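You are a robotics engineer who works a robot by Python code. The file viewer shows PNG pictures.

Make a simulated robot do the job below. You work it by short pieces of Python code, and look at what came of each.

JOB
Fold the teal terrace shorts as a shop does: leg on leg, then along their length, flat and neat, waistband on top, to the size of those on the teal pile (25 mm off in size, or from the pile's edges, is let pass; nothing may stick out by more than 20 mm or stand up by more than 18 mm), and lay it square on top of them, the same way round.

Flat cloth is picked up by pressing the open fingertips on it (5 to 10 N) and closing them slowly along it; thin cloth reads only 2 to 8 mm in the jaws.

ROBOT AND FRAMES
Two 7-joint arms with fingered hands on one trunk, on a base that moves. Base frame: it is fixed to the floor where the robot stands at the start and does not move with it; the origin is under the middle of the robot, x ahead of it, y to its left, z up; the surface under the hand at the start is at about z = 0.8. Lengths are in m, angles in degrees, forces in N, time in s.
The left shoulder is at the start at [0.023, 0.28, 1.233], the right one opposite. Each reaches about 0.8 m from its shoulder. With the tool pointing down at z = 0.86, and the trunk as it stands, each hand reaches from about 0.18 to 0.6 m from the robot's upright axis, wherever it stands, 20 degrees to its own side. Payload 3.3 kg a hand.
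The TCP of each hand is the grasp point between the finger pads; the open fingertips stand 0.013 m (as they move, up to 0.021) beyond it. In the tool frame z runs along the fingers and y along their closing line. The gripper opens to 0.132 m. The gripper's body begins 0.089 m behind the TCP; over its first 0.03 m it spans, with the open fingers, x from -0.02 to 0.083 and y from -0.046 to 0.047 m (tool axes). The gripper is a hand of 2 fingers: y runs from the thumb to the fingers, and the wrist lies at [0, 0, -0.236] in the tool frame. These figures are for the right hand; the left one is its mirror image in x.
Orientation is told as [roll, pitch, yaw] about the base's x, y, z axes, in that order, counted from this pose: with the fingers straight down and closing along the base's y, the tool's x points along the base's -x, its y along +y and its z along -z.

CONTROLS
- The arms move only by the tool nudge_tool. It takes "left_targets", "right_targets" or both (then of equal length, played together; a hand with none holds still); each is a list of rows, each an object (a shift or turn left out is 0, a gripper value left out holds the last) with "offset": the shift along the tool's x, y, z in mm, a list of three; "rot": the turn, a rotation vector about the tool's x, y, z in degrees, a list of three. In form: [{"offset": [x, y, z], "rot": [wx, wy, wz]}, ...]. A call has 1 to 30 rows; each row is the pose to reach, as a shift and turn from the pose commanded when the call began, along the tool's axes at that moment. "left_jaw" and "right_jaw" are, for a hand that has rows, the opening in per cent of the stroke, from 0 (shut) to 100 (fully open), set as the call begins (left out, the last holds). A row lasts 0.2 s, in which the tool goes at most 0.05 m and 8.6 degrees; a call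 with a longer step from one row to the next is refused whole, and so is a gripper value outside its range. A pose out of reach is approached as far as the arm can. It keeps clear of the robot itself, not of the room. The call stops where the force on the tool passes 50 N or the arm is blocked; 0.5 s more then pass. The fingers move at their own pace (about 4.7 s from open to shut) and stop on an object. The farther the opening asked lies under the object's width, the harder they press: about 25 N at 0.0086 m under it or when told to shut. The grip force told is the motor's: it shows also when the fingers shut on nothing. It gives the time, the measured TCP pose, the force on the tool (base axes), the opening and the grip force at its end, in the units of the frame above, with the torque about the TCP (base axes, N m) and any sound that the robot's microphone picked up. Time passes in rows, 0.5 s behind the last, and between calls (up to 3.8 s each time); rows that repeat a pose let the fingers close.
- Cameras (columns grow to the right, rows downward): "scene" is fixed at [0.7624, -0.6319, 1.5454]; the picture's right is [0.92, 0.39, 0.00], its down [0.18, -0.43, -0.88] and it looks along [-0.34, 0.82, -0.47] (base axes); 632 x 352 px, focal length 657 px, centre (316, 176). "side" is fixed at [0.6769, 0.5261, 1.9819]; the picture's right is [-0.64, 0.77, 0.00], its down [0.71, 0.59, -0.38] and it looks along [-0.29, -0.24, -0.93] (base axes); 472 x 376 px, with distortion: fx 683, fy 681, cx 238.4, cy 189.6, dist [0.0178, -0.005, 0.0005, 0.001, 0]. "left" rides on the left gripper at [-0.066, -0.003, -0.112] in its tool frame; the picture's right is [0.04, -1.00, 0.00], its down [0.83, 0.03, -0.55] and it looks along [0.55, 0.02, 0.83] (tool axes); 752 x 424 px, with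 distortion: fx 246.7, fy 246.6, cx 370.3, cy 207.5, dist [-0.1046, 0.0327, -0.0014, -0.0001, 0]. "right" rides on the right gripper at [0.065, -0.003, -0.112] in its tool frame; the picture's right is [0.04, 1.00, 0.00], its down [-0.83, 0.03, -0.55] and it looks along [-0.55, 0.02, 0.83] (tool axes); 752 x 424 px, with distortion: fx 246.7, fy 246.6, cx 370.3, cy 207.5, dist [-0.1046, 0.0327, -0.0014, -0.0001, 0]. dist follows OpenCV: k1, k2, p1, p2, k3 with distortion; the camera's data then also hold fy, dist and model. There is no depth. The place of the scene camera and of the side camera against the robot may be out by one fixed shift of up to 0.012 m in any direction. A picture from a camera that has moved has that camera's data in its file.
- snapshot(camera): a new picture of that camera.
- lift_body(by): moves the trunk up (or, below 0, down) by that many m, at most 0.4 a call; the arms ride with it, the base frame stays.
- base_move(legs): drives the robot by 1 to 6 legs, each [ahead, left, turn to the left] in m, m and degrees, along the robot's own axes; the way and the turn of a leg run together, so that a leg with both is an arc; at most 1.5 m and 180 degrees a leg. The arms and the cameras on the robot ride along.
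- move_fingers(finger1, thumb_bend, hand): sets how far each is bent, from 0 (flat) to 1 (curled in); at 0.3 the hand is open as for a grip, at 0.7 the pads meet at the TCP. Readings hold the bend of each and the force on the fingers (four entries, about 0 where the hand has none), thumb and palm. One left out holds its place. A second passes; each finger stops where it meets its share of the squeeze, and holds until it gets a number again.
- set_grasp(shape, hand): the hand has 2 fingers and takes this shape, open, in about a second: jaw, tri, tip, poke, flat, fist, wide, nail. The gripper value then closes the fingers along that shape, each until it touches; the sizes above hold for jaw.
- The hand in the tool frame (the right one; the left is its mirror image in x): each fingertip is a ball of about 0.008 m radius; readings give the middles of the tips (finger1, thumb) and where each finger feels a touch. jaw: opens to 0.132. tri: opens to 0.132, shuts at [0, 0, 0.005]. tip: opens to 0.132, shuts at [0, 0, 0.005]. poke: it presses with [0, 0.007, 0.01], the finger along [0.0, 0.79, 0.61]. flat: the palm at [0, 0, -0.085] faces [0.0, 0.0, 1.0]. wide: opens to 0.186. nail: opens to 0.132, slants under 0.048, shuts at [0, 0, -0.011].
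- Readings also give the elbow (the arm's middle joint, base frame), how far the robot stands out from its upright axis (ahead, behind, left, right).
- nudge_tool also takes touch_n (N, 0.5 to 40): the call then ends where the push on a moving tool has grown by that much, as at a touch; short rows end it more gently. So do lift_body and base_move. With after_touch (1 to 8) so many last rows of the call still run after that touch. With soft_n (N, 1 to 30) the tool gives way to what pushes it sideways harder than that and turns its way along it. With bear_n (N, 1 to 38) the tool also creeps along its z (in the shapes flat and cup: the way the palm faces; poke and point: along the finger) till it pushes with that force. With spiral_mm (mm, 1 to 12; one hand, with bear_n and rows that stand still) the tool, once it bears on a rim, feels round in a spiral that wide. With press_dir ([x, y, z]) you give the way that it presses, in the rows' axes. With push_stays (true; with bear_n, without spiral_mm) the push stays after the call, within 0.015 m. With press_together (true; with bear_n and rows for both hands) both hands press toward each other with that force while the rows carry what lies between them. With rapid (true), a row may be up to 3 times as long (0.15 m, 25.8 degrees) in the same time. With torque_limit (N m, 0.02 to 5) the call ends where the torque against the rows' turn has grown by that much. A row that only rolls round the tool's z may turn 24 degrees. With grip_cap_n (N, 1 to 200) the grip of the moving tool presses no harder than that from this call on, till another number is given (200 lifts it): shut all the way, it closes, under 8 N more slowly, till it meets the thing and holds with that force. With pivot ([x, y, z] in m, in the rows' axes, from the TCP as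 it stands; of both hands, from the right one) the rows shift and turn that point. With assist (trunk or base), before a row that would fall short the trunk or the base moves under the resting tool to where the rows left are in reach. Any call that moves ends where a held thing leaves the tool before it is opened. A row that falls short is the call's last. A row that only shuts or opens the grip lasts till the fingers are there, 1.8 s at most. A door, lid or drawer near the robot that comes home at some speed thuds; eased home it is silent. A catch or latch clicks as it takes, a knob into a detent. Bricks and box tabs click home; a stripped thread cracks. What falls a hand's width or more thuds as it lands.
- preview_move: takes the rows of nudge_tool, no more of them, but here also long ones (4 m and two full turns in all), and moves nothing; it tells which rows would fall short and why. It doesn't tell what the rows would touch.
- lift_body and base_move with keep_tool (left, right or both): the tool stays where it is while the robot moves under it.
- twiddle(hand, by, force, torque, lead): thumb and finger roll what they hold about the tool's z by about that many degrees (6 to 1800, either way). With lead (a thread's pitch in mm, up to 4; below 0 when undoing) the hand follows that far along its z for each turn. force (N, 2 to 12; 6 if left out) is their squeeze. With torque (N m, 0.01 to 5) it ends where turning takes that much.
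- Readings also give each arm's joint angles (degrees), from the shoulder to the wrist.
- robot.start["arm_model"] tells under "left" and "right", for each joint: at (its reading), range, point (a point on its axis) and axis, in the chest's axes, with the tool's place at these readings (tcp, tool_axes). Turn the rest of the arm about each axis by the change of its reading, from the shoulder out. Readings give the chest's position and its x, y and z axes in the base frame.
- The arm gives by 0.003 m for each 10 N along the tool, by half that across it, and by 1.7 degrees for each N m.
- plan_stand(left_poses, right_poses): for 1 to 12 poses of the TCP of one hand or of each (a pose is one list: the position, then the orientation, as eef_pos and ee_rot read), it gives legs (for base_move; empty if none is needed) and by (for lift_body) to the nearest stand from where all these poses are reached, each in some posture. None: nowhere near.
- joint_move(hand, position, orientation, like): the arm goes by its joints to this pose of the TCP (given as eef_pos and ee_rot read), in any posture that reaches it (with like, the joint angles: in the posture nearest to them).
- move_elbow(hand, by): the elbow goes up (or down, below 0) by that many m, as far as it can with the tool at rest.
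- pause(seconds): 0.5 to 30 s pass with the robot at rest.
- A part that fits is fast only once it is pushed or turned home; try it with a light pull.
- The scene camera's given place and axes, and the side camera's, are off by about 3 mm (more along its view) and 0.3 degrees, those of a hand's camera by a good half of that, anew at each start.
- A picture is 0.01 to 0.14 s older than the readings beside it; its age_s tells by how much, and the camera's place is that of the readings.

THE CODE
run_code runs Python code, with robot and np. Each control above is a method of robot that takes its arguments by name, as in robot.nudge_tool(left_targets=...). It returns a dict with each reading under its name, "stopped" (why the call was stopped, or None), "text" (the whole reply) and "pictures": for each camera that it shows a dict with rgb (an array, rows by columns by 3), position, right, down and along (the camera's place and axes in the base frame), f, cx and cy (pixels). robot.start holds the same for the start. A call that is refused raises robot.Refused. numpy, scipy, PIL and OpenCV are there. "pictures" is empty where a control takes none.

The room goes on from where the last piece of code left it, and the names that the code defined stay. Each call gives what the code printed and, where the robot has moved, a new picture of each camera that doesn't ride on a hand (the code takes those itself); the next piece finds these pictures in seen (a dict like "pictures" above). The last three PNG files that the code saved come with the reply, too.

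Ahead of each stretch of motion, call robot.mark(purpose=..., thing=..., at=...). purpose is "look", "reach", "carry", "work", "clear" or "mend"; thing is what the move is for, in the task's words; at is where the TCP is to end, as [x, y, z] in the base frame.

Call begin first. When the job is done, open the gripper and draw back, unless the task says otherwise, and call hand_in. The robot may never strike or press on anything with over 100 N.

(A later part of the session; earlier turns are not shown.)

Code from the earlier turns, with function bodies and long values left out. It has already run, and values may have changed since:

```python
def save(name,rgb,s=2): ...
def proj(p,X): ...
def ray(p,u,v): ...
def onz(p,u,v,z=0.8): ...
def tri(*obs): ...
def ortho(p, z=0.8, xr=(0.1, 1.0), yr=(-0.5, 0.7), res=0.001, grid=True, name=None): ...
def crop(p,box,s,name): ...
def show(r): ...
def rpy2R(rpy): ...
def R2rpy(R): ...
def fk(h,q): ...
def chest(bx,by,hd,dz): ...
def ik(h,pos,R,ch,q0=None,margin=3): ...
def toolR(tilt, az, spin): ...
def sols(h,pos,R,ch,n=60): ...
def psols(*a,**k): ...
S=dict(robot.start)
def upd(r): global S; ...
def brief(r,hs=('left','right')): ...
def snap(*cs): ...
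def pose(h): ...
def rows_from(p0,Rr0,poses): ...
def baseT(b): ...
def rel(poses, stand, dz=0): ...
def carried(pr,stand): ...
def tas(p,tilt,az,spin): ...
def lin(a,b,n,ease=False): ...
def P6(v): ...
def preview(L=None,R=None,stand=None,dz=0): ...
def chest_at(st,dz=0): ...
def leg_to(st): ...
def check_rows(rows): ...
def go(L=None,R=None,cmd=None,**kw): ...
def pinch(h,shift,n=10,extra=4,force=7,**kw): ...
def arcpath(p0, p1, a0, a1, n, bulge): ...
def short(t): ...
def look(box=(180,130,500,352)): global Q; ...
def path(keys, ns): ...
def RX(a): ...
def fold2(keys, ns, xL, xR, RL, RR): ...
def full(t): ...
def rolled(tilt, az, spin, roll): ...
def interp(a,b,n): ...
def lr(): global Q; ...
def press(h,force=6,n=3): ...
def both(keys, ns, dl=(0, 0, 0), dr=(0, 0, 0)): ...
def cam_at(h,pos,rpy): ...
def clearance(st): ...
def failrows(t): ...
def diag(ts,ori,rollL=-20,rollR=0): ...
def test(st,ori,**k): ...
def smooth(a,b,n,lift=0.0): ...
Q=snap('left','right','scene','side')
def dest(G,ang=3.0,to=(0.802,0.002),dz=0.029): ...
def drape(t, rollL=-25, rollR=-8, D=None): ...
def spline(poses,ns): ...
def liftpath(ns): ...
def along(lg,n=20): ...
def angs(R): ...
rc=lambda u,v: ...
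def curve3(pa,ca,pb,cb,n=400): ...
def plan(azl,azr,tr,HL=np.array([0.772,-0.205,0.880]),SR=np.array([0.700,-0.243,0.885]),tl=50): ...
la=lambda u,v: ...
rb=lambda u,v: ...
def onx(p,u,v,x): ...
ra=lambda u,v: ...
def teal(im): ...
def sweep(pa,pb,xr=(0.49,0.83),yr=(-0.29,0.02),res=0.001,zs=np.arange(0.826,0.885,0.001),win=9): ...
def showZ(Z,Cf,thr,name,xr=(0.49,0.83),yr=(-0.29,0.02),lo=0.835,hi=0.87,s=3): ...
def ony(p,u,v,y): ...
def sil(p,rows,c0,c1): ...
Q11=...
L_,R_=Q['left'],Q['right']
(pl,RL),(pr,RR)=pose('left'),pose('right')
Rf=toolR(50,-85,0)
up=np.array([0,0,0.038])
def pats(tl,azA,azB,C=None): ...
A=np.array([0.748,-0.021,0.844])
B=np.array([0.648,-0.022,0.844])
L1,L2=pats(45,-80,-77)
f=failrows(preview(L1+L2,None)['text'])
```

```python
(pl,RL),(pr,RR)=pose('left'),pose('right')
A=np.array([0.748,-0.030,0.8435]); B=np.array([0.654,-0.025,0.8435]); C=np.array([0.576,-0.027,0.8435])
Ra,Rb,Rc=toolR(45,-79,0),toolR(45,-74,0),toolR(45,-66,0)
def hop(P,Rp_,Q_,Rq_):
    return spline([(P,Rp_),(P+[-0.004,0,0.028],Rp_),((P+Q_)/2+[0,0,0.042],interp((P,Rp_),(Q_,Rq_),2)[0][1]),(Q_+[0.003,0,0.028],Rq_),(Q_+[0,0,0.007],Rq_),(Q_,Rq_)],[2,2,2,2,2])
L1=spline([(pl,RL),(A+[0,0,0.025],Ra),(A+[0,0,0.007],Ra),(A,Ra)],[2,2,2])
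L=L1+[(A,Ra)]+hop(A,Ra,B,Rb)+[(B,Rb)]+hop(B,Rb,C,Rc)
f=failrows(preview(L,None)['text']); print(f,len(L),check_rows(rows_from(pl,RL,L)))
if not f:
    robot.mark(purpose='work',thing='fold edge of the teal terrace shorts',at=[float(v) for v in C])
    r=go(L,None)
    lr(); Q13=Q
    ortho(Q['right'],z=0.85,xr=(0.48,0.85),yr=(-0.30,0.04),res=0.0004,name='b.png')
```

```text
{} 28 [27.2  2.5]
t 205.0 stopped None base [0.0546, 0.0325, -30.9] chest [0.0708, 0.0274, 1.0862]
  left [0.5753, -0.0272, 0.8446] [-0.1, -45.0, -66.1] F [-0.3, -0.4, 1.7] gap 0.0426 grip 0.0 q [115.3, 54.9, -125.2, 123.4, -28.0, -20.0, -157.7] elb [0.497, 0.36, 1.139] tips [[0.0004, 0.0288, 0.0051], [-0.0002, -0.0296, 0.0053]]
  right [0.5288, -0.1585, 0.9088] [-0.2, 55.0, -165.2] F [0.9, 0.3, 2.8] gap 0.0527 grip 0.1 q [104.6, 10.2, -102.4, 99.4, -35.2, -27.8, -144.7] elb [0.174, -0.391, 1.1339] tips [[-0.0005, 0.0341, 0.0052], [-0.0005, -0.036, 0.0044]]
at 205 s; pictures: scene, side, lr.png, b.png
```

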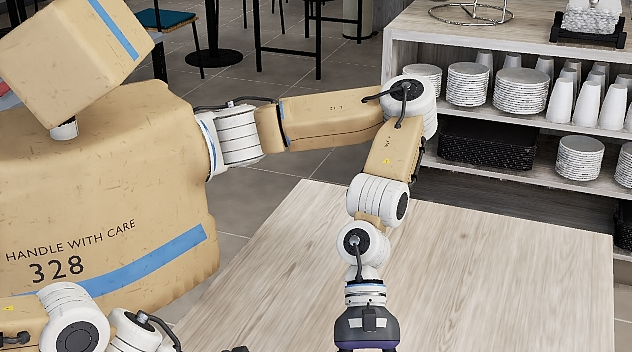

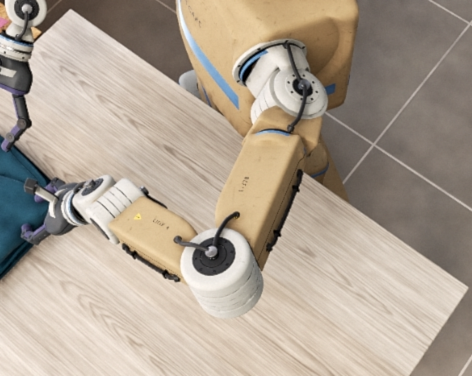

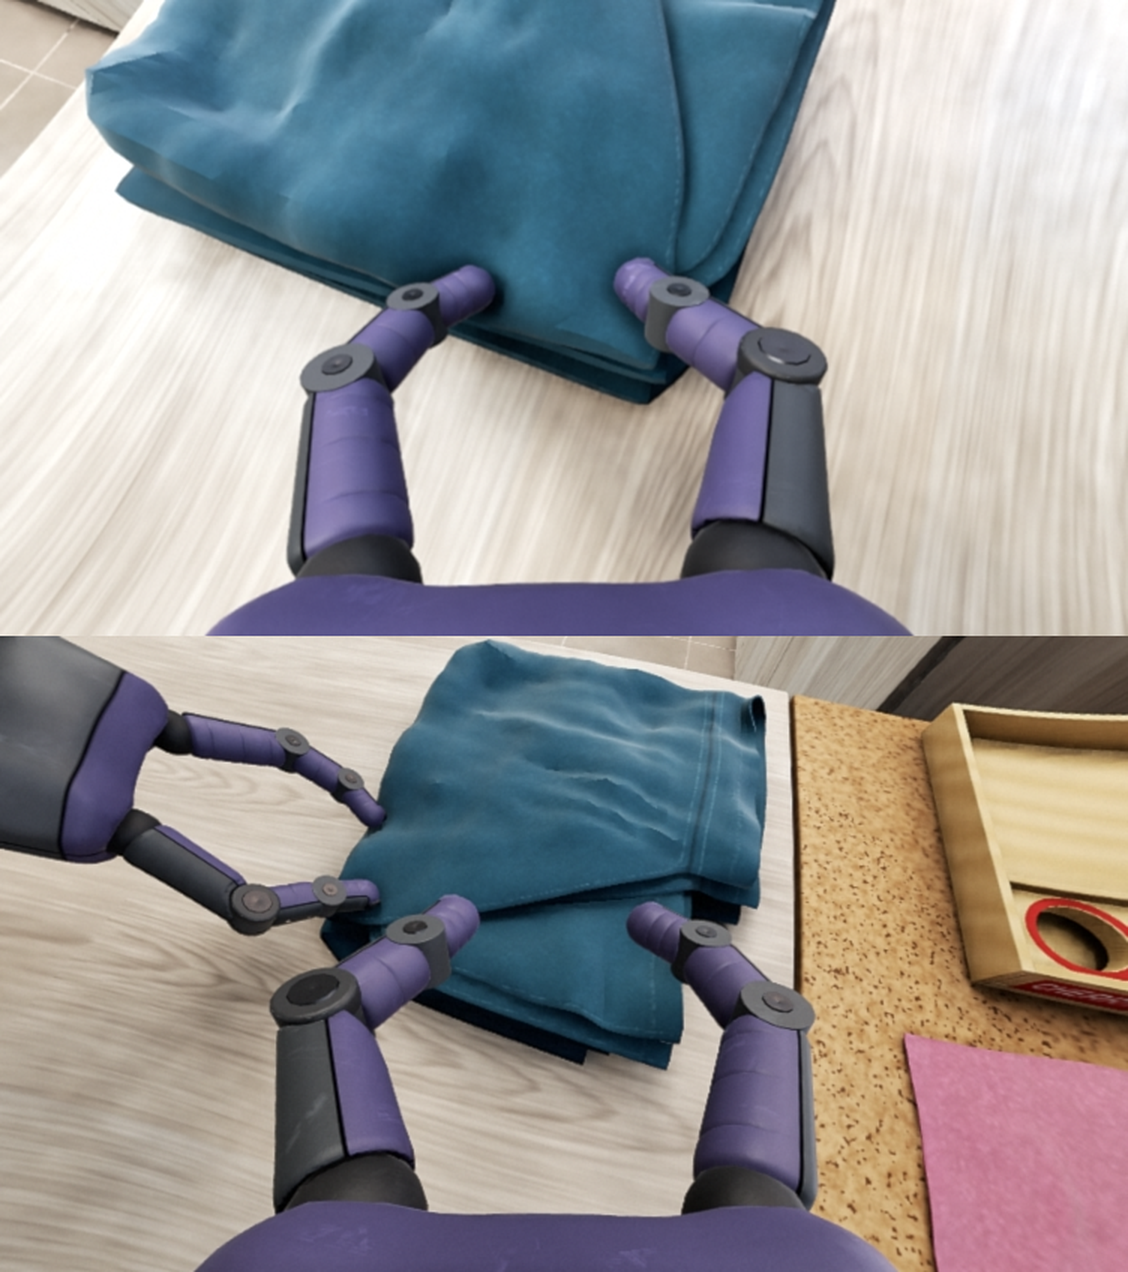

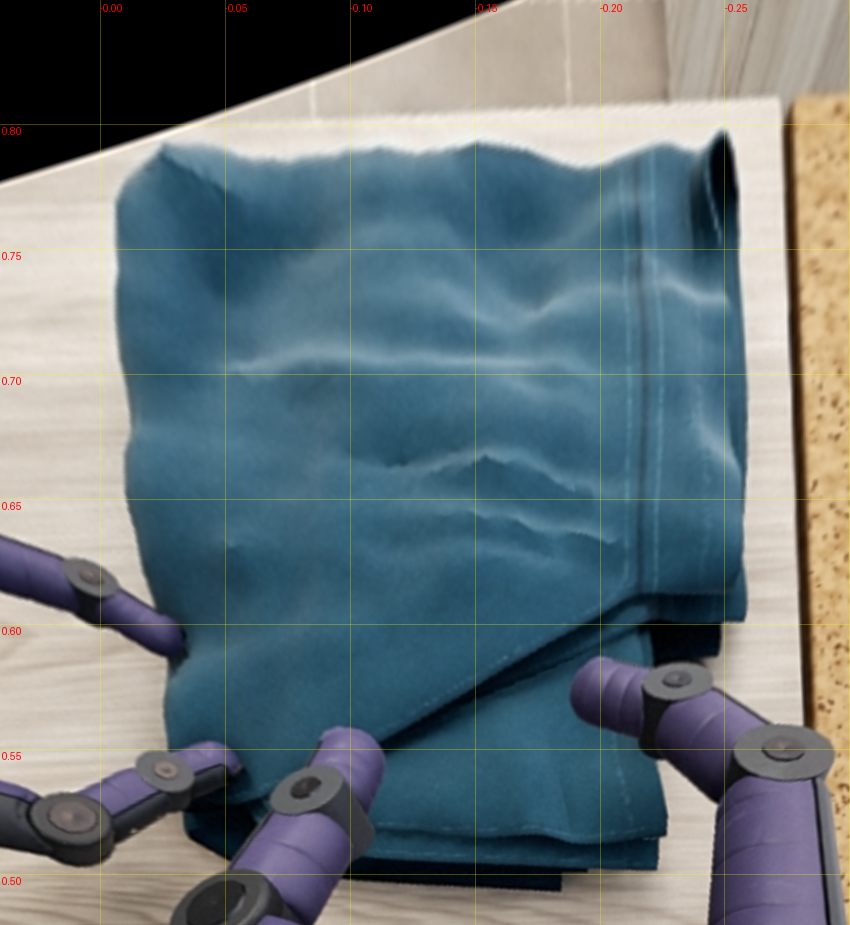

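```python
(pl,RL),(pr,RR)=pose('left'),pose('right')
E=np.array([0.565,0.015,0.925])
L=spline([(pl,RL),(pl+[0,0.002,0.03],RL),(E,toolR(66,-58,0))],[3,7])
f=failrows(preview(L,None)['text']); print(f)
if not f:
    robot.mark(purpose='clear',thing='teal terrace shorts',at=[float(v) for v in E])
    r=go(L,None,left_jaw=100)
    lr(); Q14=Q
    ortho(Q['left'],z=0.85,xr=(0.48,0.85),yr=(-0.30,0.04),res=0.0004,name='a.png')
    ortho(Q['right'],z=0.85,xr=(0.48,0.85),yr=(-0.30,0.04),res=0.0004,name='b.png')
```

```text
{}
t 209.6 stopped None base [0.0546, 0.0325, -30.9] chest [0.0706, 0.0279, 1.0866]
  left [0.5648, 0.0134, 0.9237] [0.2, -65.7, -57.9] F [-0.6, -0.9, -0.1] gap 0.132 grip 0.0 q [29.6, 68.1, -21.4, 142.6, -44.0, -35.7, -171.4] elb [0.429, 0.449, 0.991] tips [[-0.0002, 0.0738, 0.0052], [0.0002, -0.0752, 0.0046]]
  right [0.5293, -0.1588, 0.9089] [-0.3, 55.0, -165.2] F [0.7, 0.5, 2.4] gap 0.0527 grip 0.0 q [104.5, 10.2, -102.4, 99.1, -35.1, -27.7, -144.9] elb [0.174, -0.391, 1.1339] tips [[-0.0005, 0.0341, 0.0052], [-0.0005, -0.036, 0.0044]]
at 210 s; pictures: scene, side, lr.png, a.png, b.png
```

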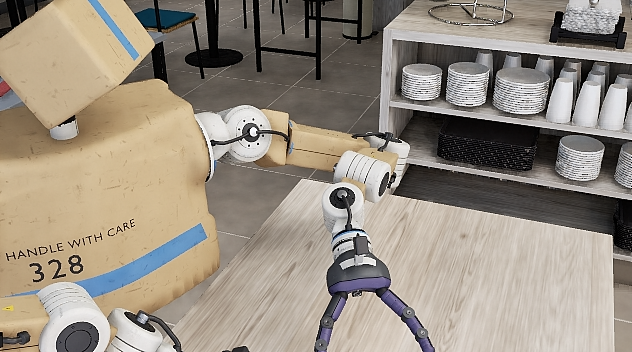

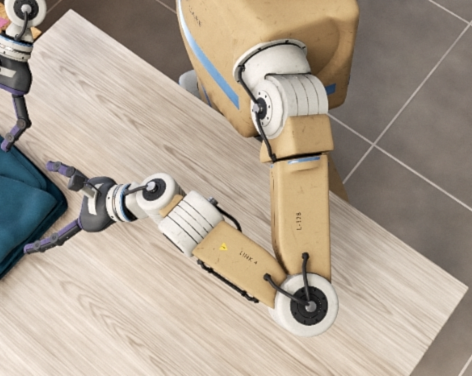

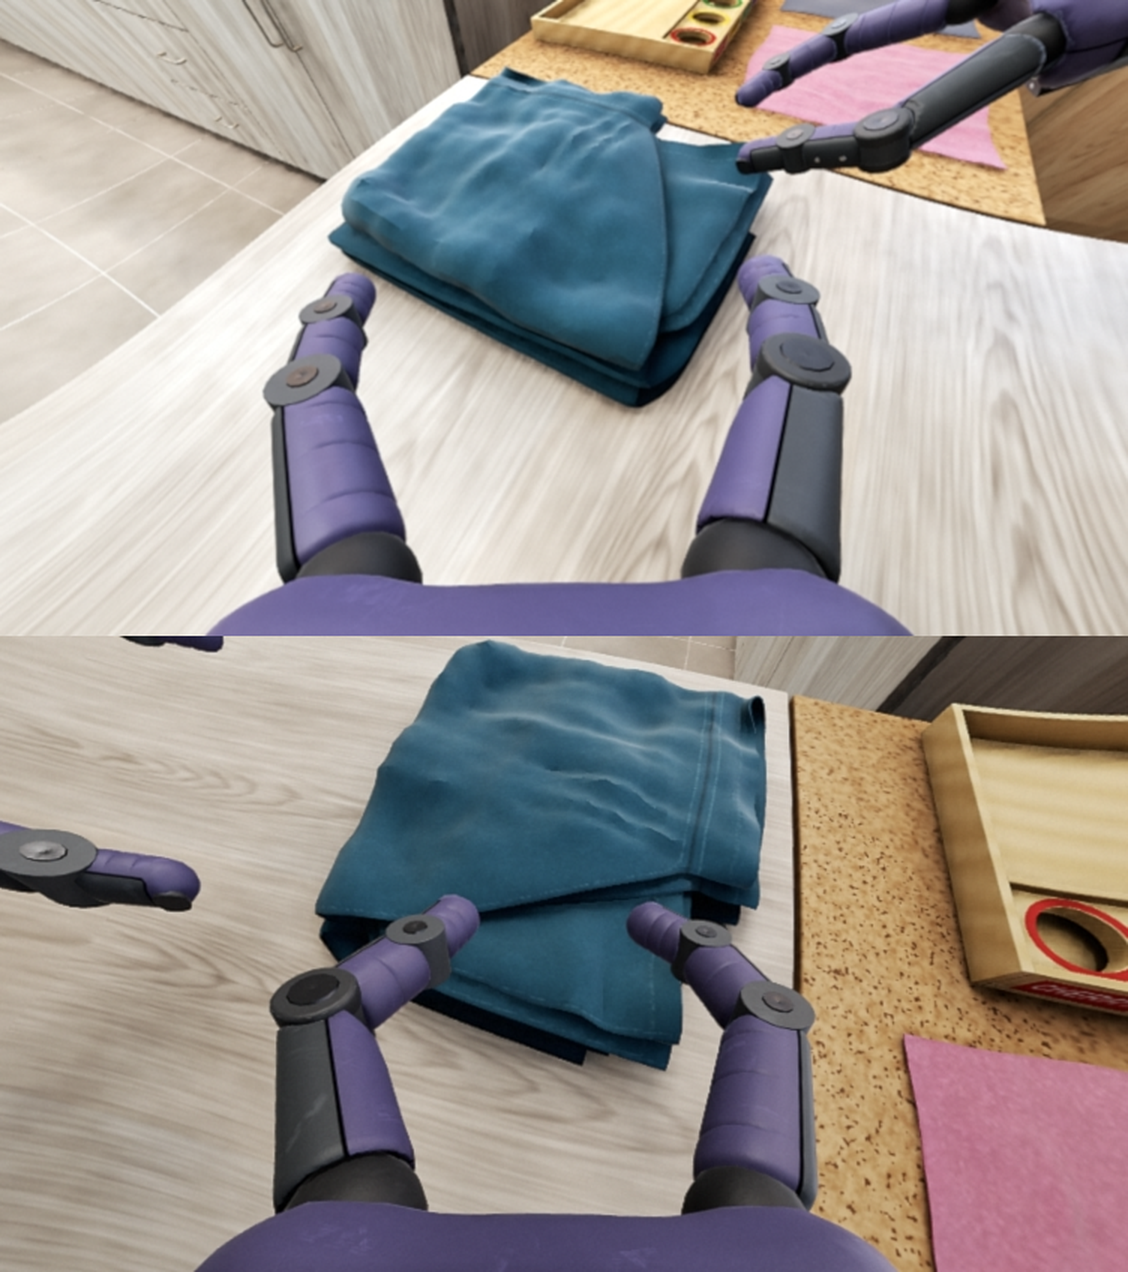

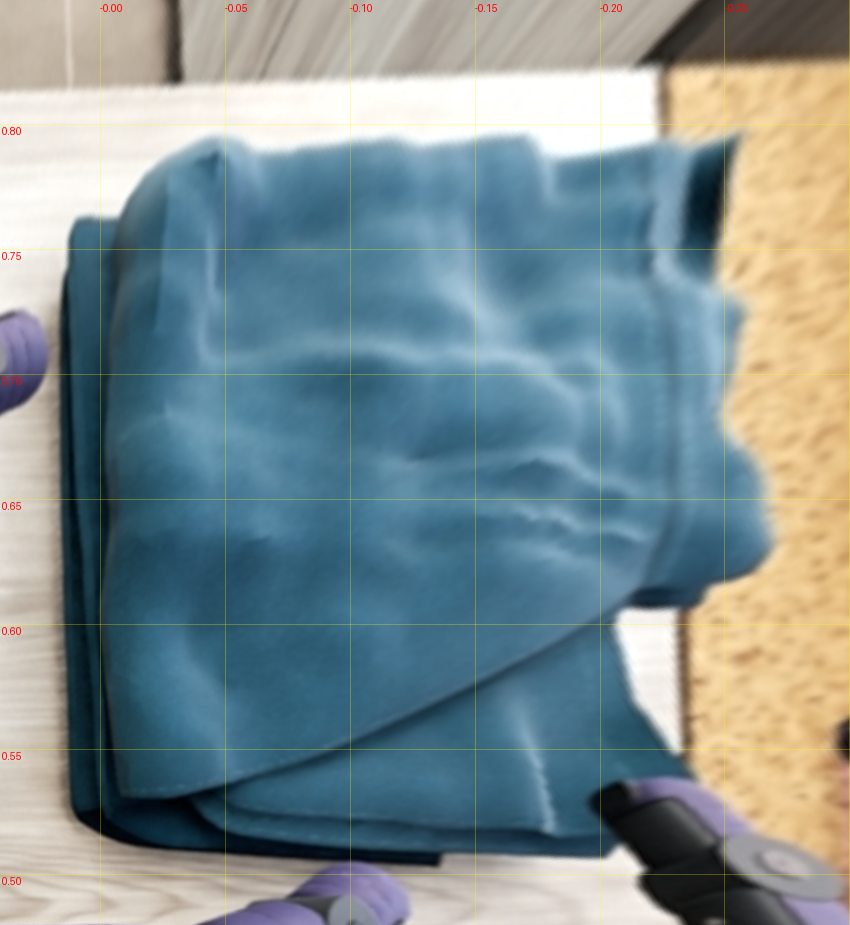

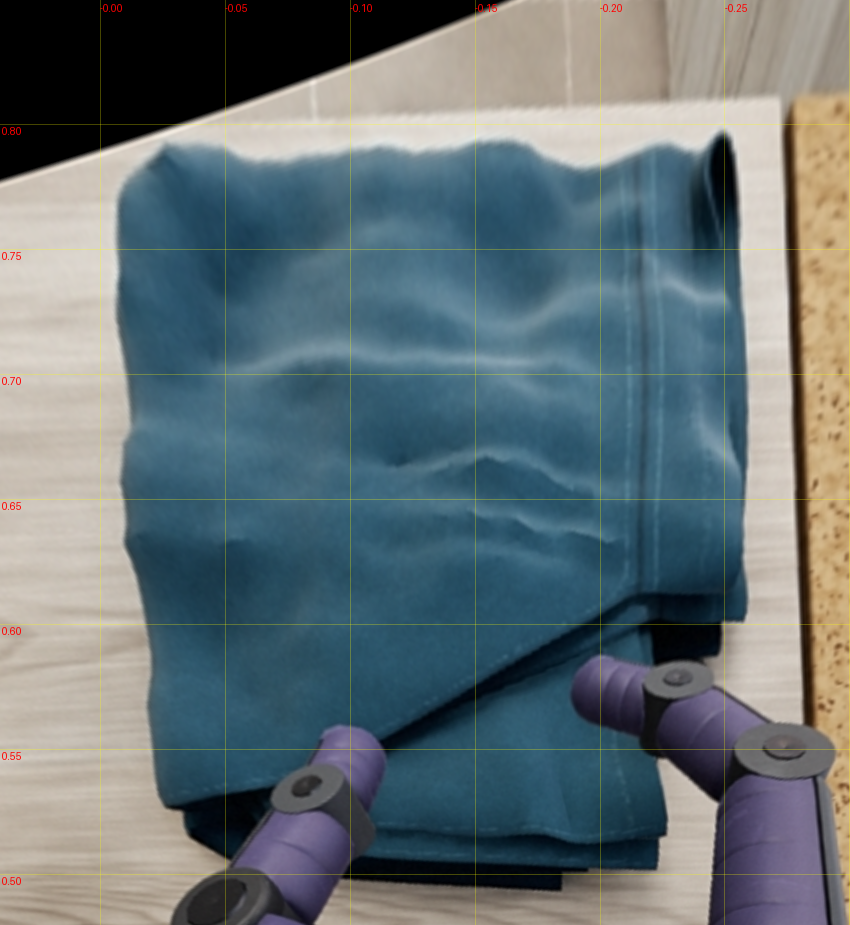

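```python
Z3,Cf3=sweep(Q14['left'],Q14['right'],win=7); showZ(Z3,Cf3,0.45,'c.png')
crop(Q14['left'],(205,30,530,285),4,'a.png')
crop(Q14['right'],(200,0,525,300),4,'b.png')
print(Q14['left']['position'],Q14['right']['position'])
```

```text
[0.5228 0.0751 1.03  ] [ 0.4785 -0.1706  1.0263]
at 210 s; pictures: c.png, a.png, b.png
```

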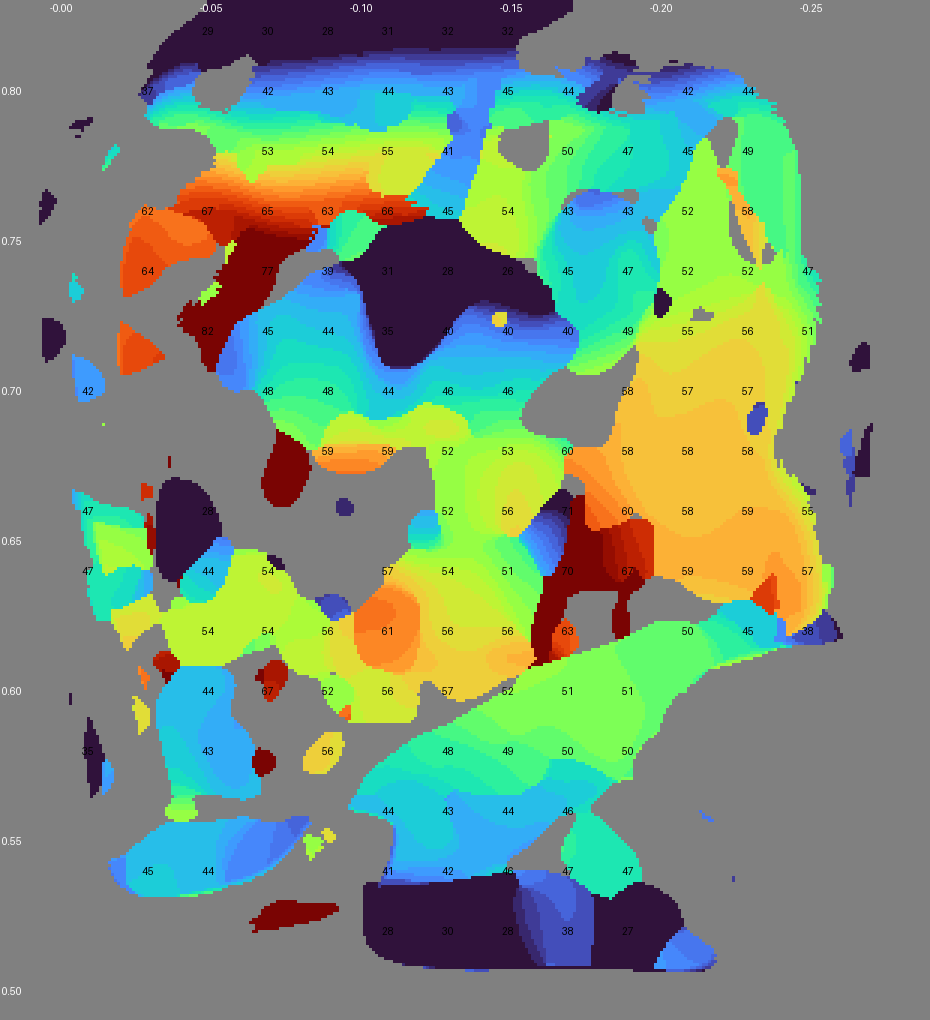

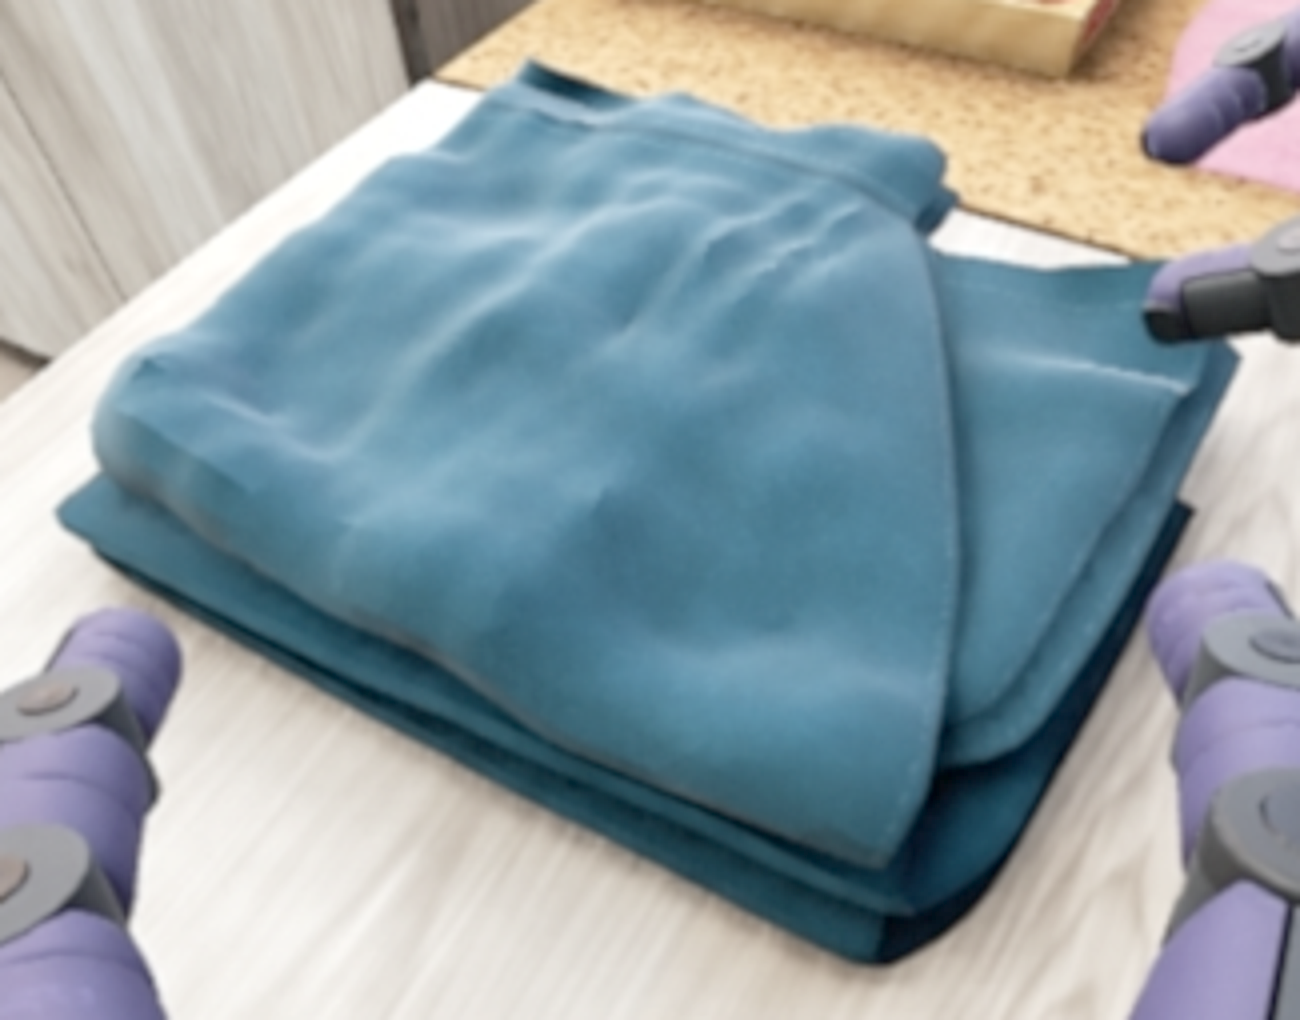

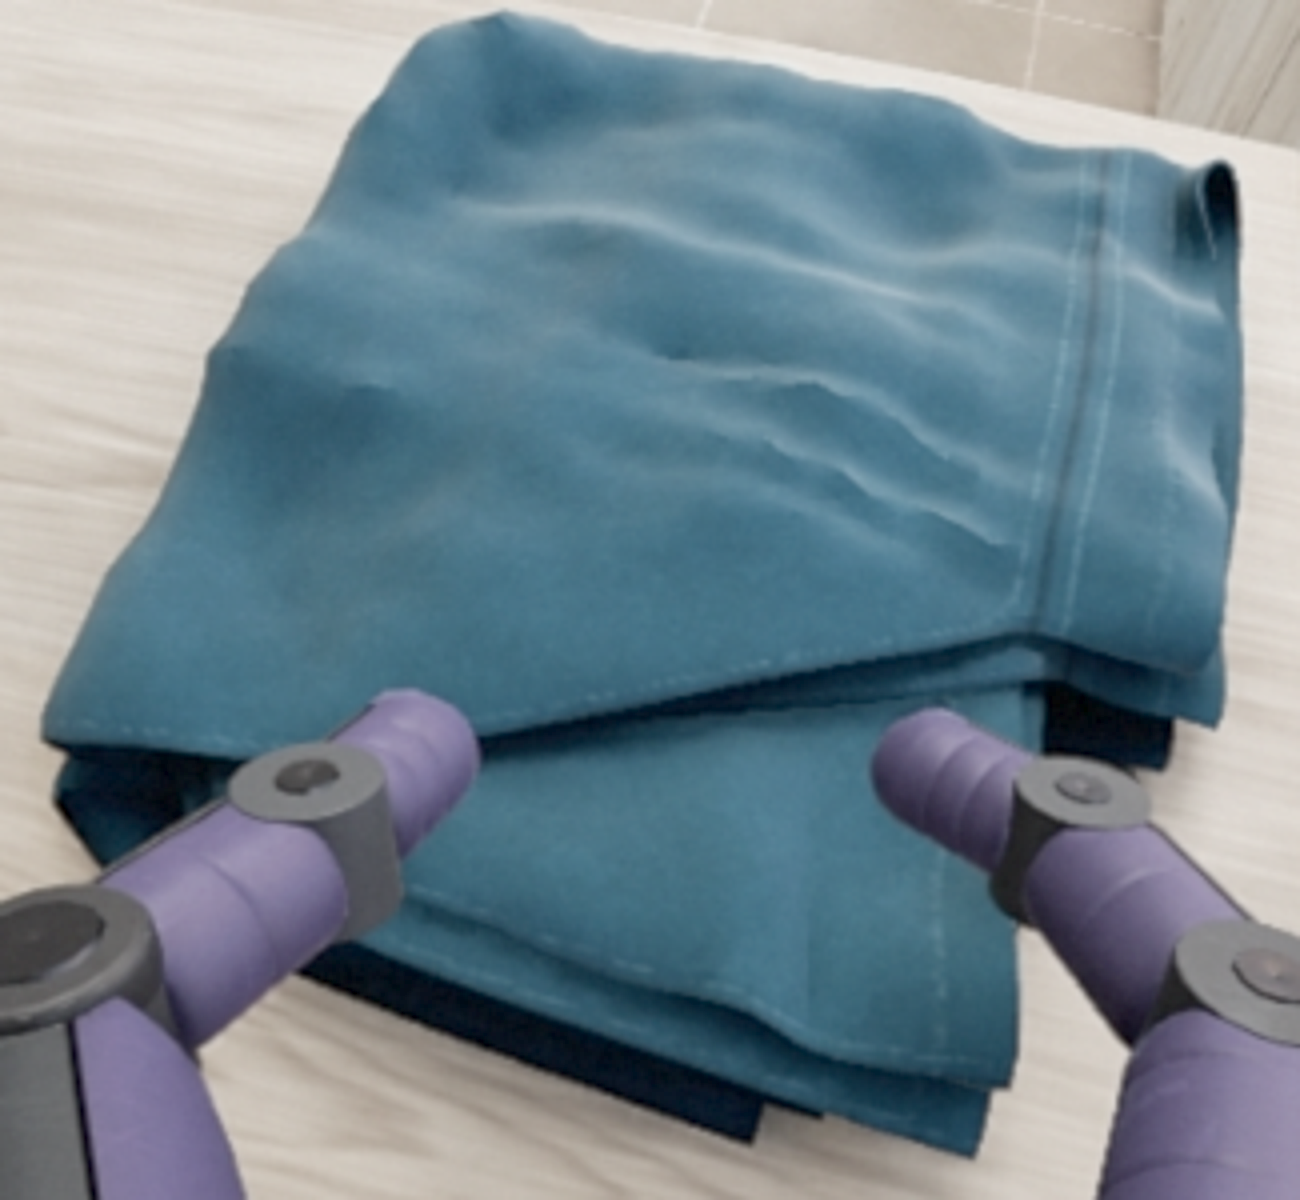

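```python
L_,R_=Q14['left'],Q14['right']
la=lambda u,v:(205+u/4-0.375,30+v/4-0.375); rb=lambda u,v:(200+u/4-0.375,v/4-0.375)
P={}
for n,a,b in (('far fold corner top',(148,360),(503,12)),('far waistband corner',(527,58),(1222,160)),('near fold corner',(888,862),(45,738)),('lower hem corner',(1240,355),(975,1157)),('lower waistband corner',(960,195),(1218,727)),('top waistband corner',(945,160),(1215,640)),('hem ruck',(1187,388),(745,1000)),('dimple',(630,335),(682,355)),('lowest pair hem',(1193,510),(752,1143)),('lowest pair fold corner',(880,962),(55,800))):
    P[n]=tri((L_,*la(*a)),(R_,*rb(*b))); print(n,P[n])
print('pile top pair: far fold corner',np.round(onz(L_,*la(58,515),0.826),3),'near fold corner',np.round(onz(L_,*la(905,912),0.826),3),'hem',np.round(onz(R_,*rb(822,1118),0.82),3))
print('pile far waistband corner (earlier view)',np.round(onz(Q11['left'],388,60,0.829),3))
for p in ((95,450),(170,515),(330,612),(440,660),(560,745),(800,848)):
    print('fold edge',np.round(onz(L_,*la(*p),0.838),3))
for p in ((215,305),(330,215),(395,158),(450,130)):
    print('spine',np.round(onz(L_,*la(*p),0.851),3))
```

```text
far fold corner top (array([ 0.7673, -0.0375,  0.8636]), [0.0001, 0.0001])
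far waistband corner (array([ 0.7898, -0.2469,  0.8543]), [0.0002, 0.0002])
near fold corner (array([ 0.5316, -0.0162,  0.8371]), [0.0003, 0.0003])
lower hem corner (array([ 0.5056, -0.2276,  0.8336]), [0.0006, 0.0006])
lower waistband corner (array([ 0.6142, -0.266 ,  0.8343]), [0.0008, 0.0008])
top waistband corner (array([ 0.6198, -0.2535,  0.8534]), [0.0012, 0.0012])
hem ruck (array([ 0.5175, -0.1764,  0.8527]), [0.0002, 0.0002])
dimple (array([ 0.6627, -0.1217,  0.8518]), [0.0009, 0.0009])
lowest pair hem (array([ 0.4988, -0.1879,  0.8041]), [0.0004, 0.0004])
lowest pair fold corner (array([ 0.5244, -0.0056,  0.8105]), [0.0002, 0.0002])
pile top pair: far fold corner [0.792 0.002 0.826] near fold corner [ 0.524 -0.013  0.826] hem [ 0.506 -0.199  0.82 ]
pile far waistband corner (earlier view) [ 0.812 -0.255  0.829]
fold edge [ 0.787 -0.018  0.838]
fold edge [ 0.745 -0.01   0.838]
fold edge [ 0.681 -0.007  0.838]
fold edge [ 0.646 -0.01   0.838]
fold edge [ 0.608 -0.005  0.838]
fold edge [ 0.549 -0.009  0.838]
spine [ 0.787 -0.075  0.851]
spine [ 0.788 -0.13   0.851]
spine [ 0.792 -0.169  0.851]
spine [ 0.787 -0.193  0.851]
at 210 s; pictures: none, as the robot has not moved
```

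```python
(pl,RL),(pr,RR)=pose('left'),pose('right')
def two(tl,azB,azA):
    B=np.array([0.650,-0.017,0.842]); A=np.array([0.743,-0.020,0.842]); Rb,Ra=toolR(tl,azB,0),toolR(tl,azA,0)
    L1=spline([(pl,RL),(np.array([0.63,-0.008,0.905]),toolR(tl+5,azB+4,0)),(B+[0,0,0.034],Rb),(B+[0,0,0.007],Rb),(B,Rb)],[8,4,3,2])
    H=spline([(B,Rb),(B+[0.003,0,0.028],Rb),((A+B)/2+[0,0,0.042],toolR(tl,(azA+azB)/2,0)),(A+[-0.003,0,0.03],Ra),(A+[0,0,0.007],Ra),(A,Ra)],[2,2,2,2,2])
    return L1,H,A,B,Ra,Rb
for tl,b,a in ((45,-74,-79),(45,-78,-84),(50,-75,-82),(55,-75,-85),(45,-70,-75)):
    L1,H,A,B,Ra,Rb=two(tl,b,a); t=preview(L1+H,None)['text']; print(tl,b,a,failrows(t),t[:60].replace('\n',' '))
```

```text
45 -74 -79 {} every row is in reach left fingertips at the last pose, as n
45 -78 -84 {} every row is in reach left fingertips at the last pose, as n
50 -75 -82 {'l': ([2], 'joint 7 at its end (1 is at ')} left hand would fall short: row 2 (row 2: joint 7 at its end
55 -75 -85 {'l': ([1, 2, 3, 4, 5, 6, 7, 8, 9, 10, 11, 12, 13, 14, 15, 16, 17, 18, 19, 20, 21, 22, 23, 24, 25, 26], 'joint 7 at its end (1 is at ')} left hand would fall short: row 1, 2, 3, 4, 5, 6, 7, 8, 9, 1
45 -70 -75 {} every row is in reach left fingertips at the last pose, as n
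at 210 s; pictures: scene, side
```

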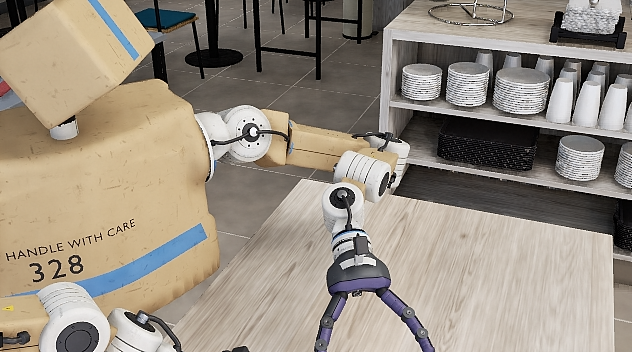

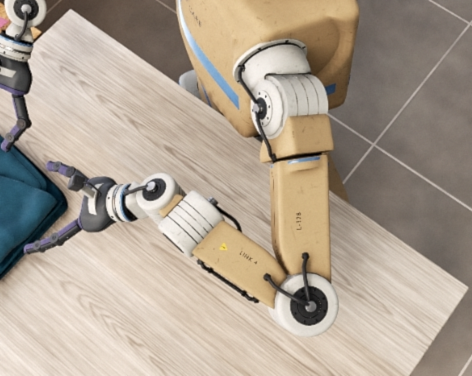

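```python
L1,H,A,B,Ra,Rb=two(45,-74,-79)
L0=spline([(pl,RL),(np.array([0.63,-0.008,0.905]),toolR(50,-70,0)),(B+[0,0,0.036],Rb)],[10,6])
robot.mark(purpose='reach',thing='fold edge of the teal terrace shorts',at=[float(v) for v in B+[0,0,0.036]])
r=go(L0,None,left_jaw=20)
if r['stopped'] is None and np.linalg.norm(pose('left')[0]-L0[-1][0])<0.004 and S['left_finger_gap']<0.04:
    robot.mark(purpose='work',thing='fold edge of the teal terrace shorts',at=[float(v) for v in A])
    D=spline([pose('left'),(B+[0,0,0.007],Rb),(B,Rb)],[3,2])
    r=go(D+[(B,Rb)]*8+H+[(A,Ra)]*4,None)
lr(); Q15=Q
ortho(Q['right'],z=0.85,xr=(0.48,0.85),yr=(-0.30,0.04),res=0.0004,name='b.png')
```

```text
t 213.1 stopped None base [0.0546, 0.0325, -30.9] chest [0.0712, 0.0273, 1.0867]
  left [0.6506, -0.0172, 0.8791] [0.0, -45.3, -74.2] F [-0.8, -0.5, -0.2] gap 0.0265 grip 0.1 q [118.4, 55.9, -124.7, 102.6, -27.8, 6.4, -172.4] elb [0.493, 0.366, 1.148] tips [[-0.0004, 0.0214, 0.0046], [0.0004, -0.0215, 0.0056]]
  right [0.5293, -0.1589, 0.909] [-0.2, 55.0, -165.2] F [1.0, 0.2, 2.8] gap 0.0527 grip 0.1 q [104.5, 10.2, -102.4, 99.3, -35.2, -27.8, -144.8] elb [0.174, -0.391, 1.135] tips [[-0.0005, 0.0341, 0.0052], [-0.0005, -0.036, 0.0044]]
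t 219.0 stopped None base [0.0546, 0.0325, -30.9] chest [0.0712, 0.0272, 1.0867]
  left [0.7432, -0.0198, 0.8426] [0.1, -44.9, -78.9] F [-0.3, -0.2, 2.4] gap 0.0274 grip 0.0 q [111.2, 40.3, -140.7, 67.2, -5.8, 31.4, -172.8] elb [0.514, 0.29, 1.135] tips [[-0.0004, 0.0214, 0.0046], [0.0004, -0.0215, 0.0056]]
  right [0.5293, -0.1588, 0.909] [-0.2, 55.0, -165.2] F [1.1, 0.0, 2.6] gap 0.0527 grip 0.0 q [104.6, 10.2, -102.3, 99.3, -35.2, -27.8, -144.8] elb [0.174, -0.391, 1.135] tips [[-0.0005, 0.0341, 0.0052], [-0.0005, -0.036, 0.0044]]
at 219 s; pictures: scene, side, lr.png, b.png
```

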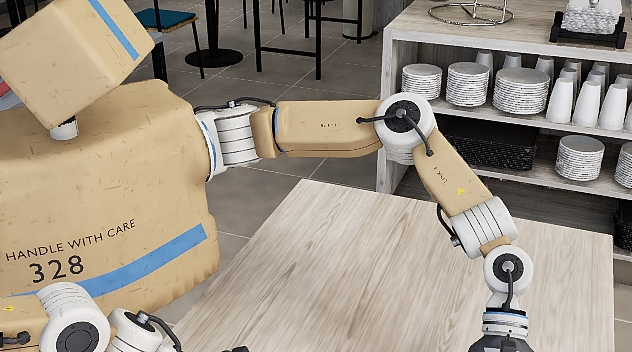

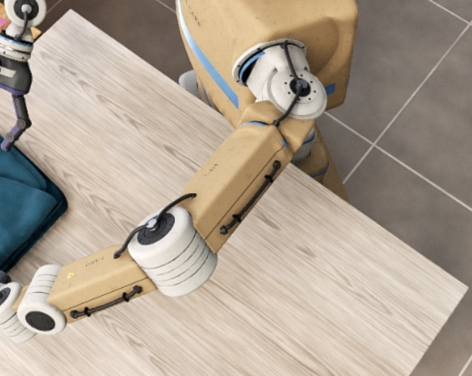

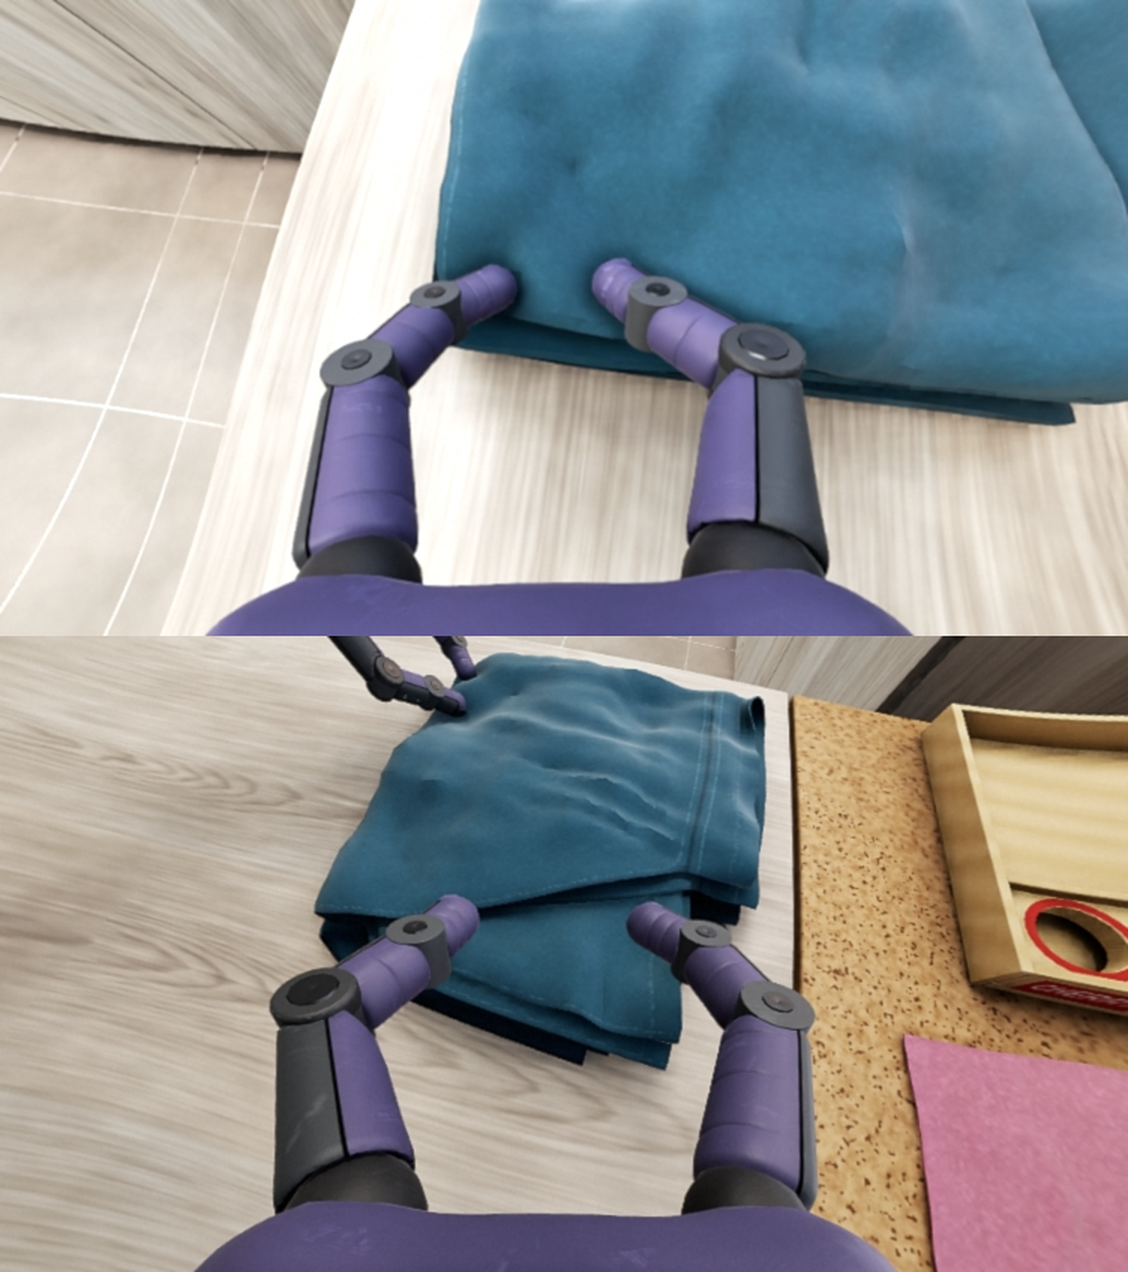

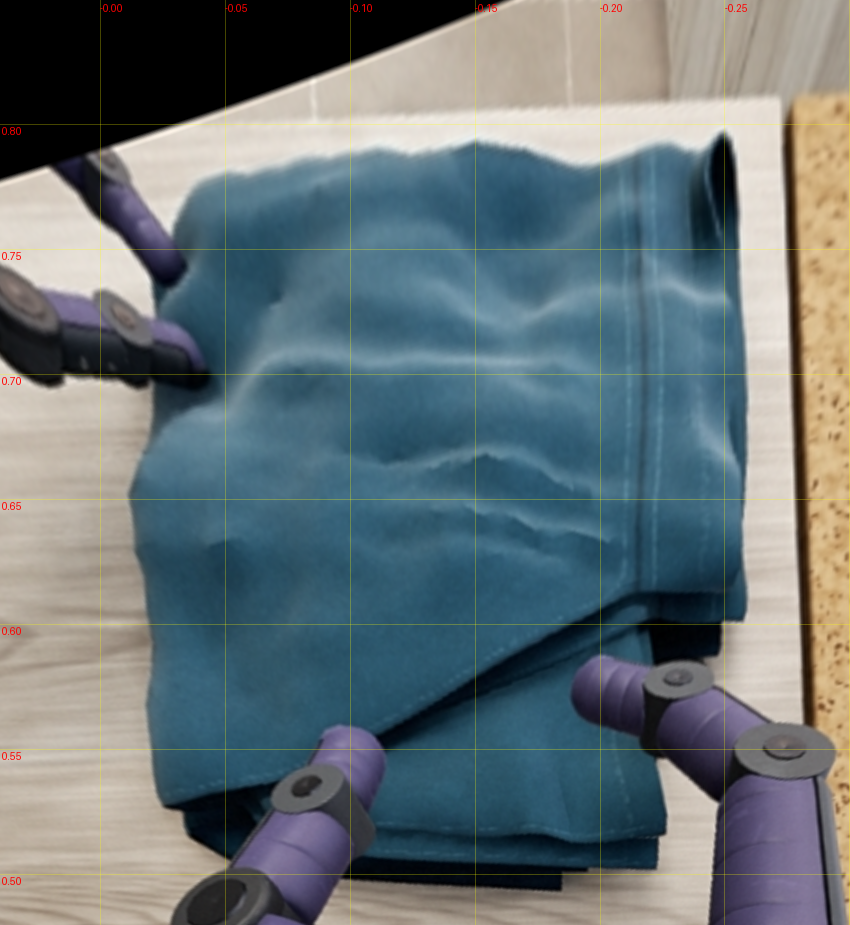

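```python
(pl,RL),(pr,RR)=pose('left'),pose('right')
EL=np.array([0.60,0.07,0.955]); ER=np.array([0.46,-0.22,0.945])
L=spline([(pl,RL),(pl+[-0.002,0.004,0.035],RL),(EL,toolR(56,-48,0))],[3,10])
R=spline([(pr,RR),(ER,toolR(60,16,180))],[13])
t=preview(L,R)['text']; f=failrows(t); print(f,check_rows(rows_from(pl,RL,L)))
if not f:
    robot.mark(purpose='clear',thing='teal terrace shorts',at=[float(v) for v in EL])
    r=go(L,R,left_jaw=100,right_jaw=100)
    lr(); Q16=Q
    ortho(Q['left'],z=0.85,xr=(0.48,0.85),yr=(-0.30,0.04),res=0.0004,name='a.png')
    ortho(Q['right'],z=0.85,xr=(0.48,0.85),yr=(-0.30,0.04),res=0.0004,name='b.png')
    print(Q['left']['position'],Q['right']['position'])
```

```text
{} [27.8  5.6]
t 222.1 stopped None base [0.0546, 0.0325, -30.9] chest [0.0701, 0.0275, 1.0849]
  left [0.5997, 0.0708, 0.9544] [-0.3, -56.1, -47.6] F [-0.2, -0.4, 0.0] gap 0.1318 grip 0.1 q [137.4, 78.5, -121.6, 141.4, -49.0, -25.1, -141.0] elb [0.431, 0.463, 1.13] tips [[0.0002, 0.0739, 0.0049], [0.0, -0.0757, 0.0053]]
  right [0.4602, -0.2202, 0.9447] [-0.1, 60.0, -164.1] F [0.8, 0.3, 2.5] gap 0.1316 grip 0.0 q [107.6, 31.4, -101.9, 120.5, -31.5, -30.3, -149.1] elb [0.094, -0.464, 1.141] tips [[-0.0002, 0.0744, 0.0049], [-0.0007, -0.074, 0.0061]]
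[0.5608 0.1109 1.0716] [ 0.4001 -0.2355  1.0569]
at 222 s; pictures: scene, side, lr.png, a.png, b.png
```

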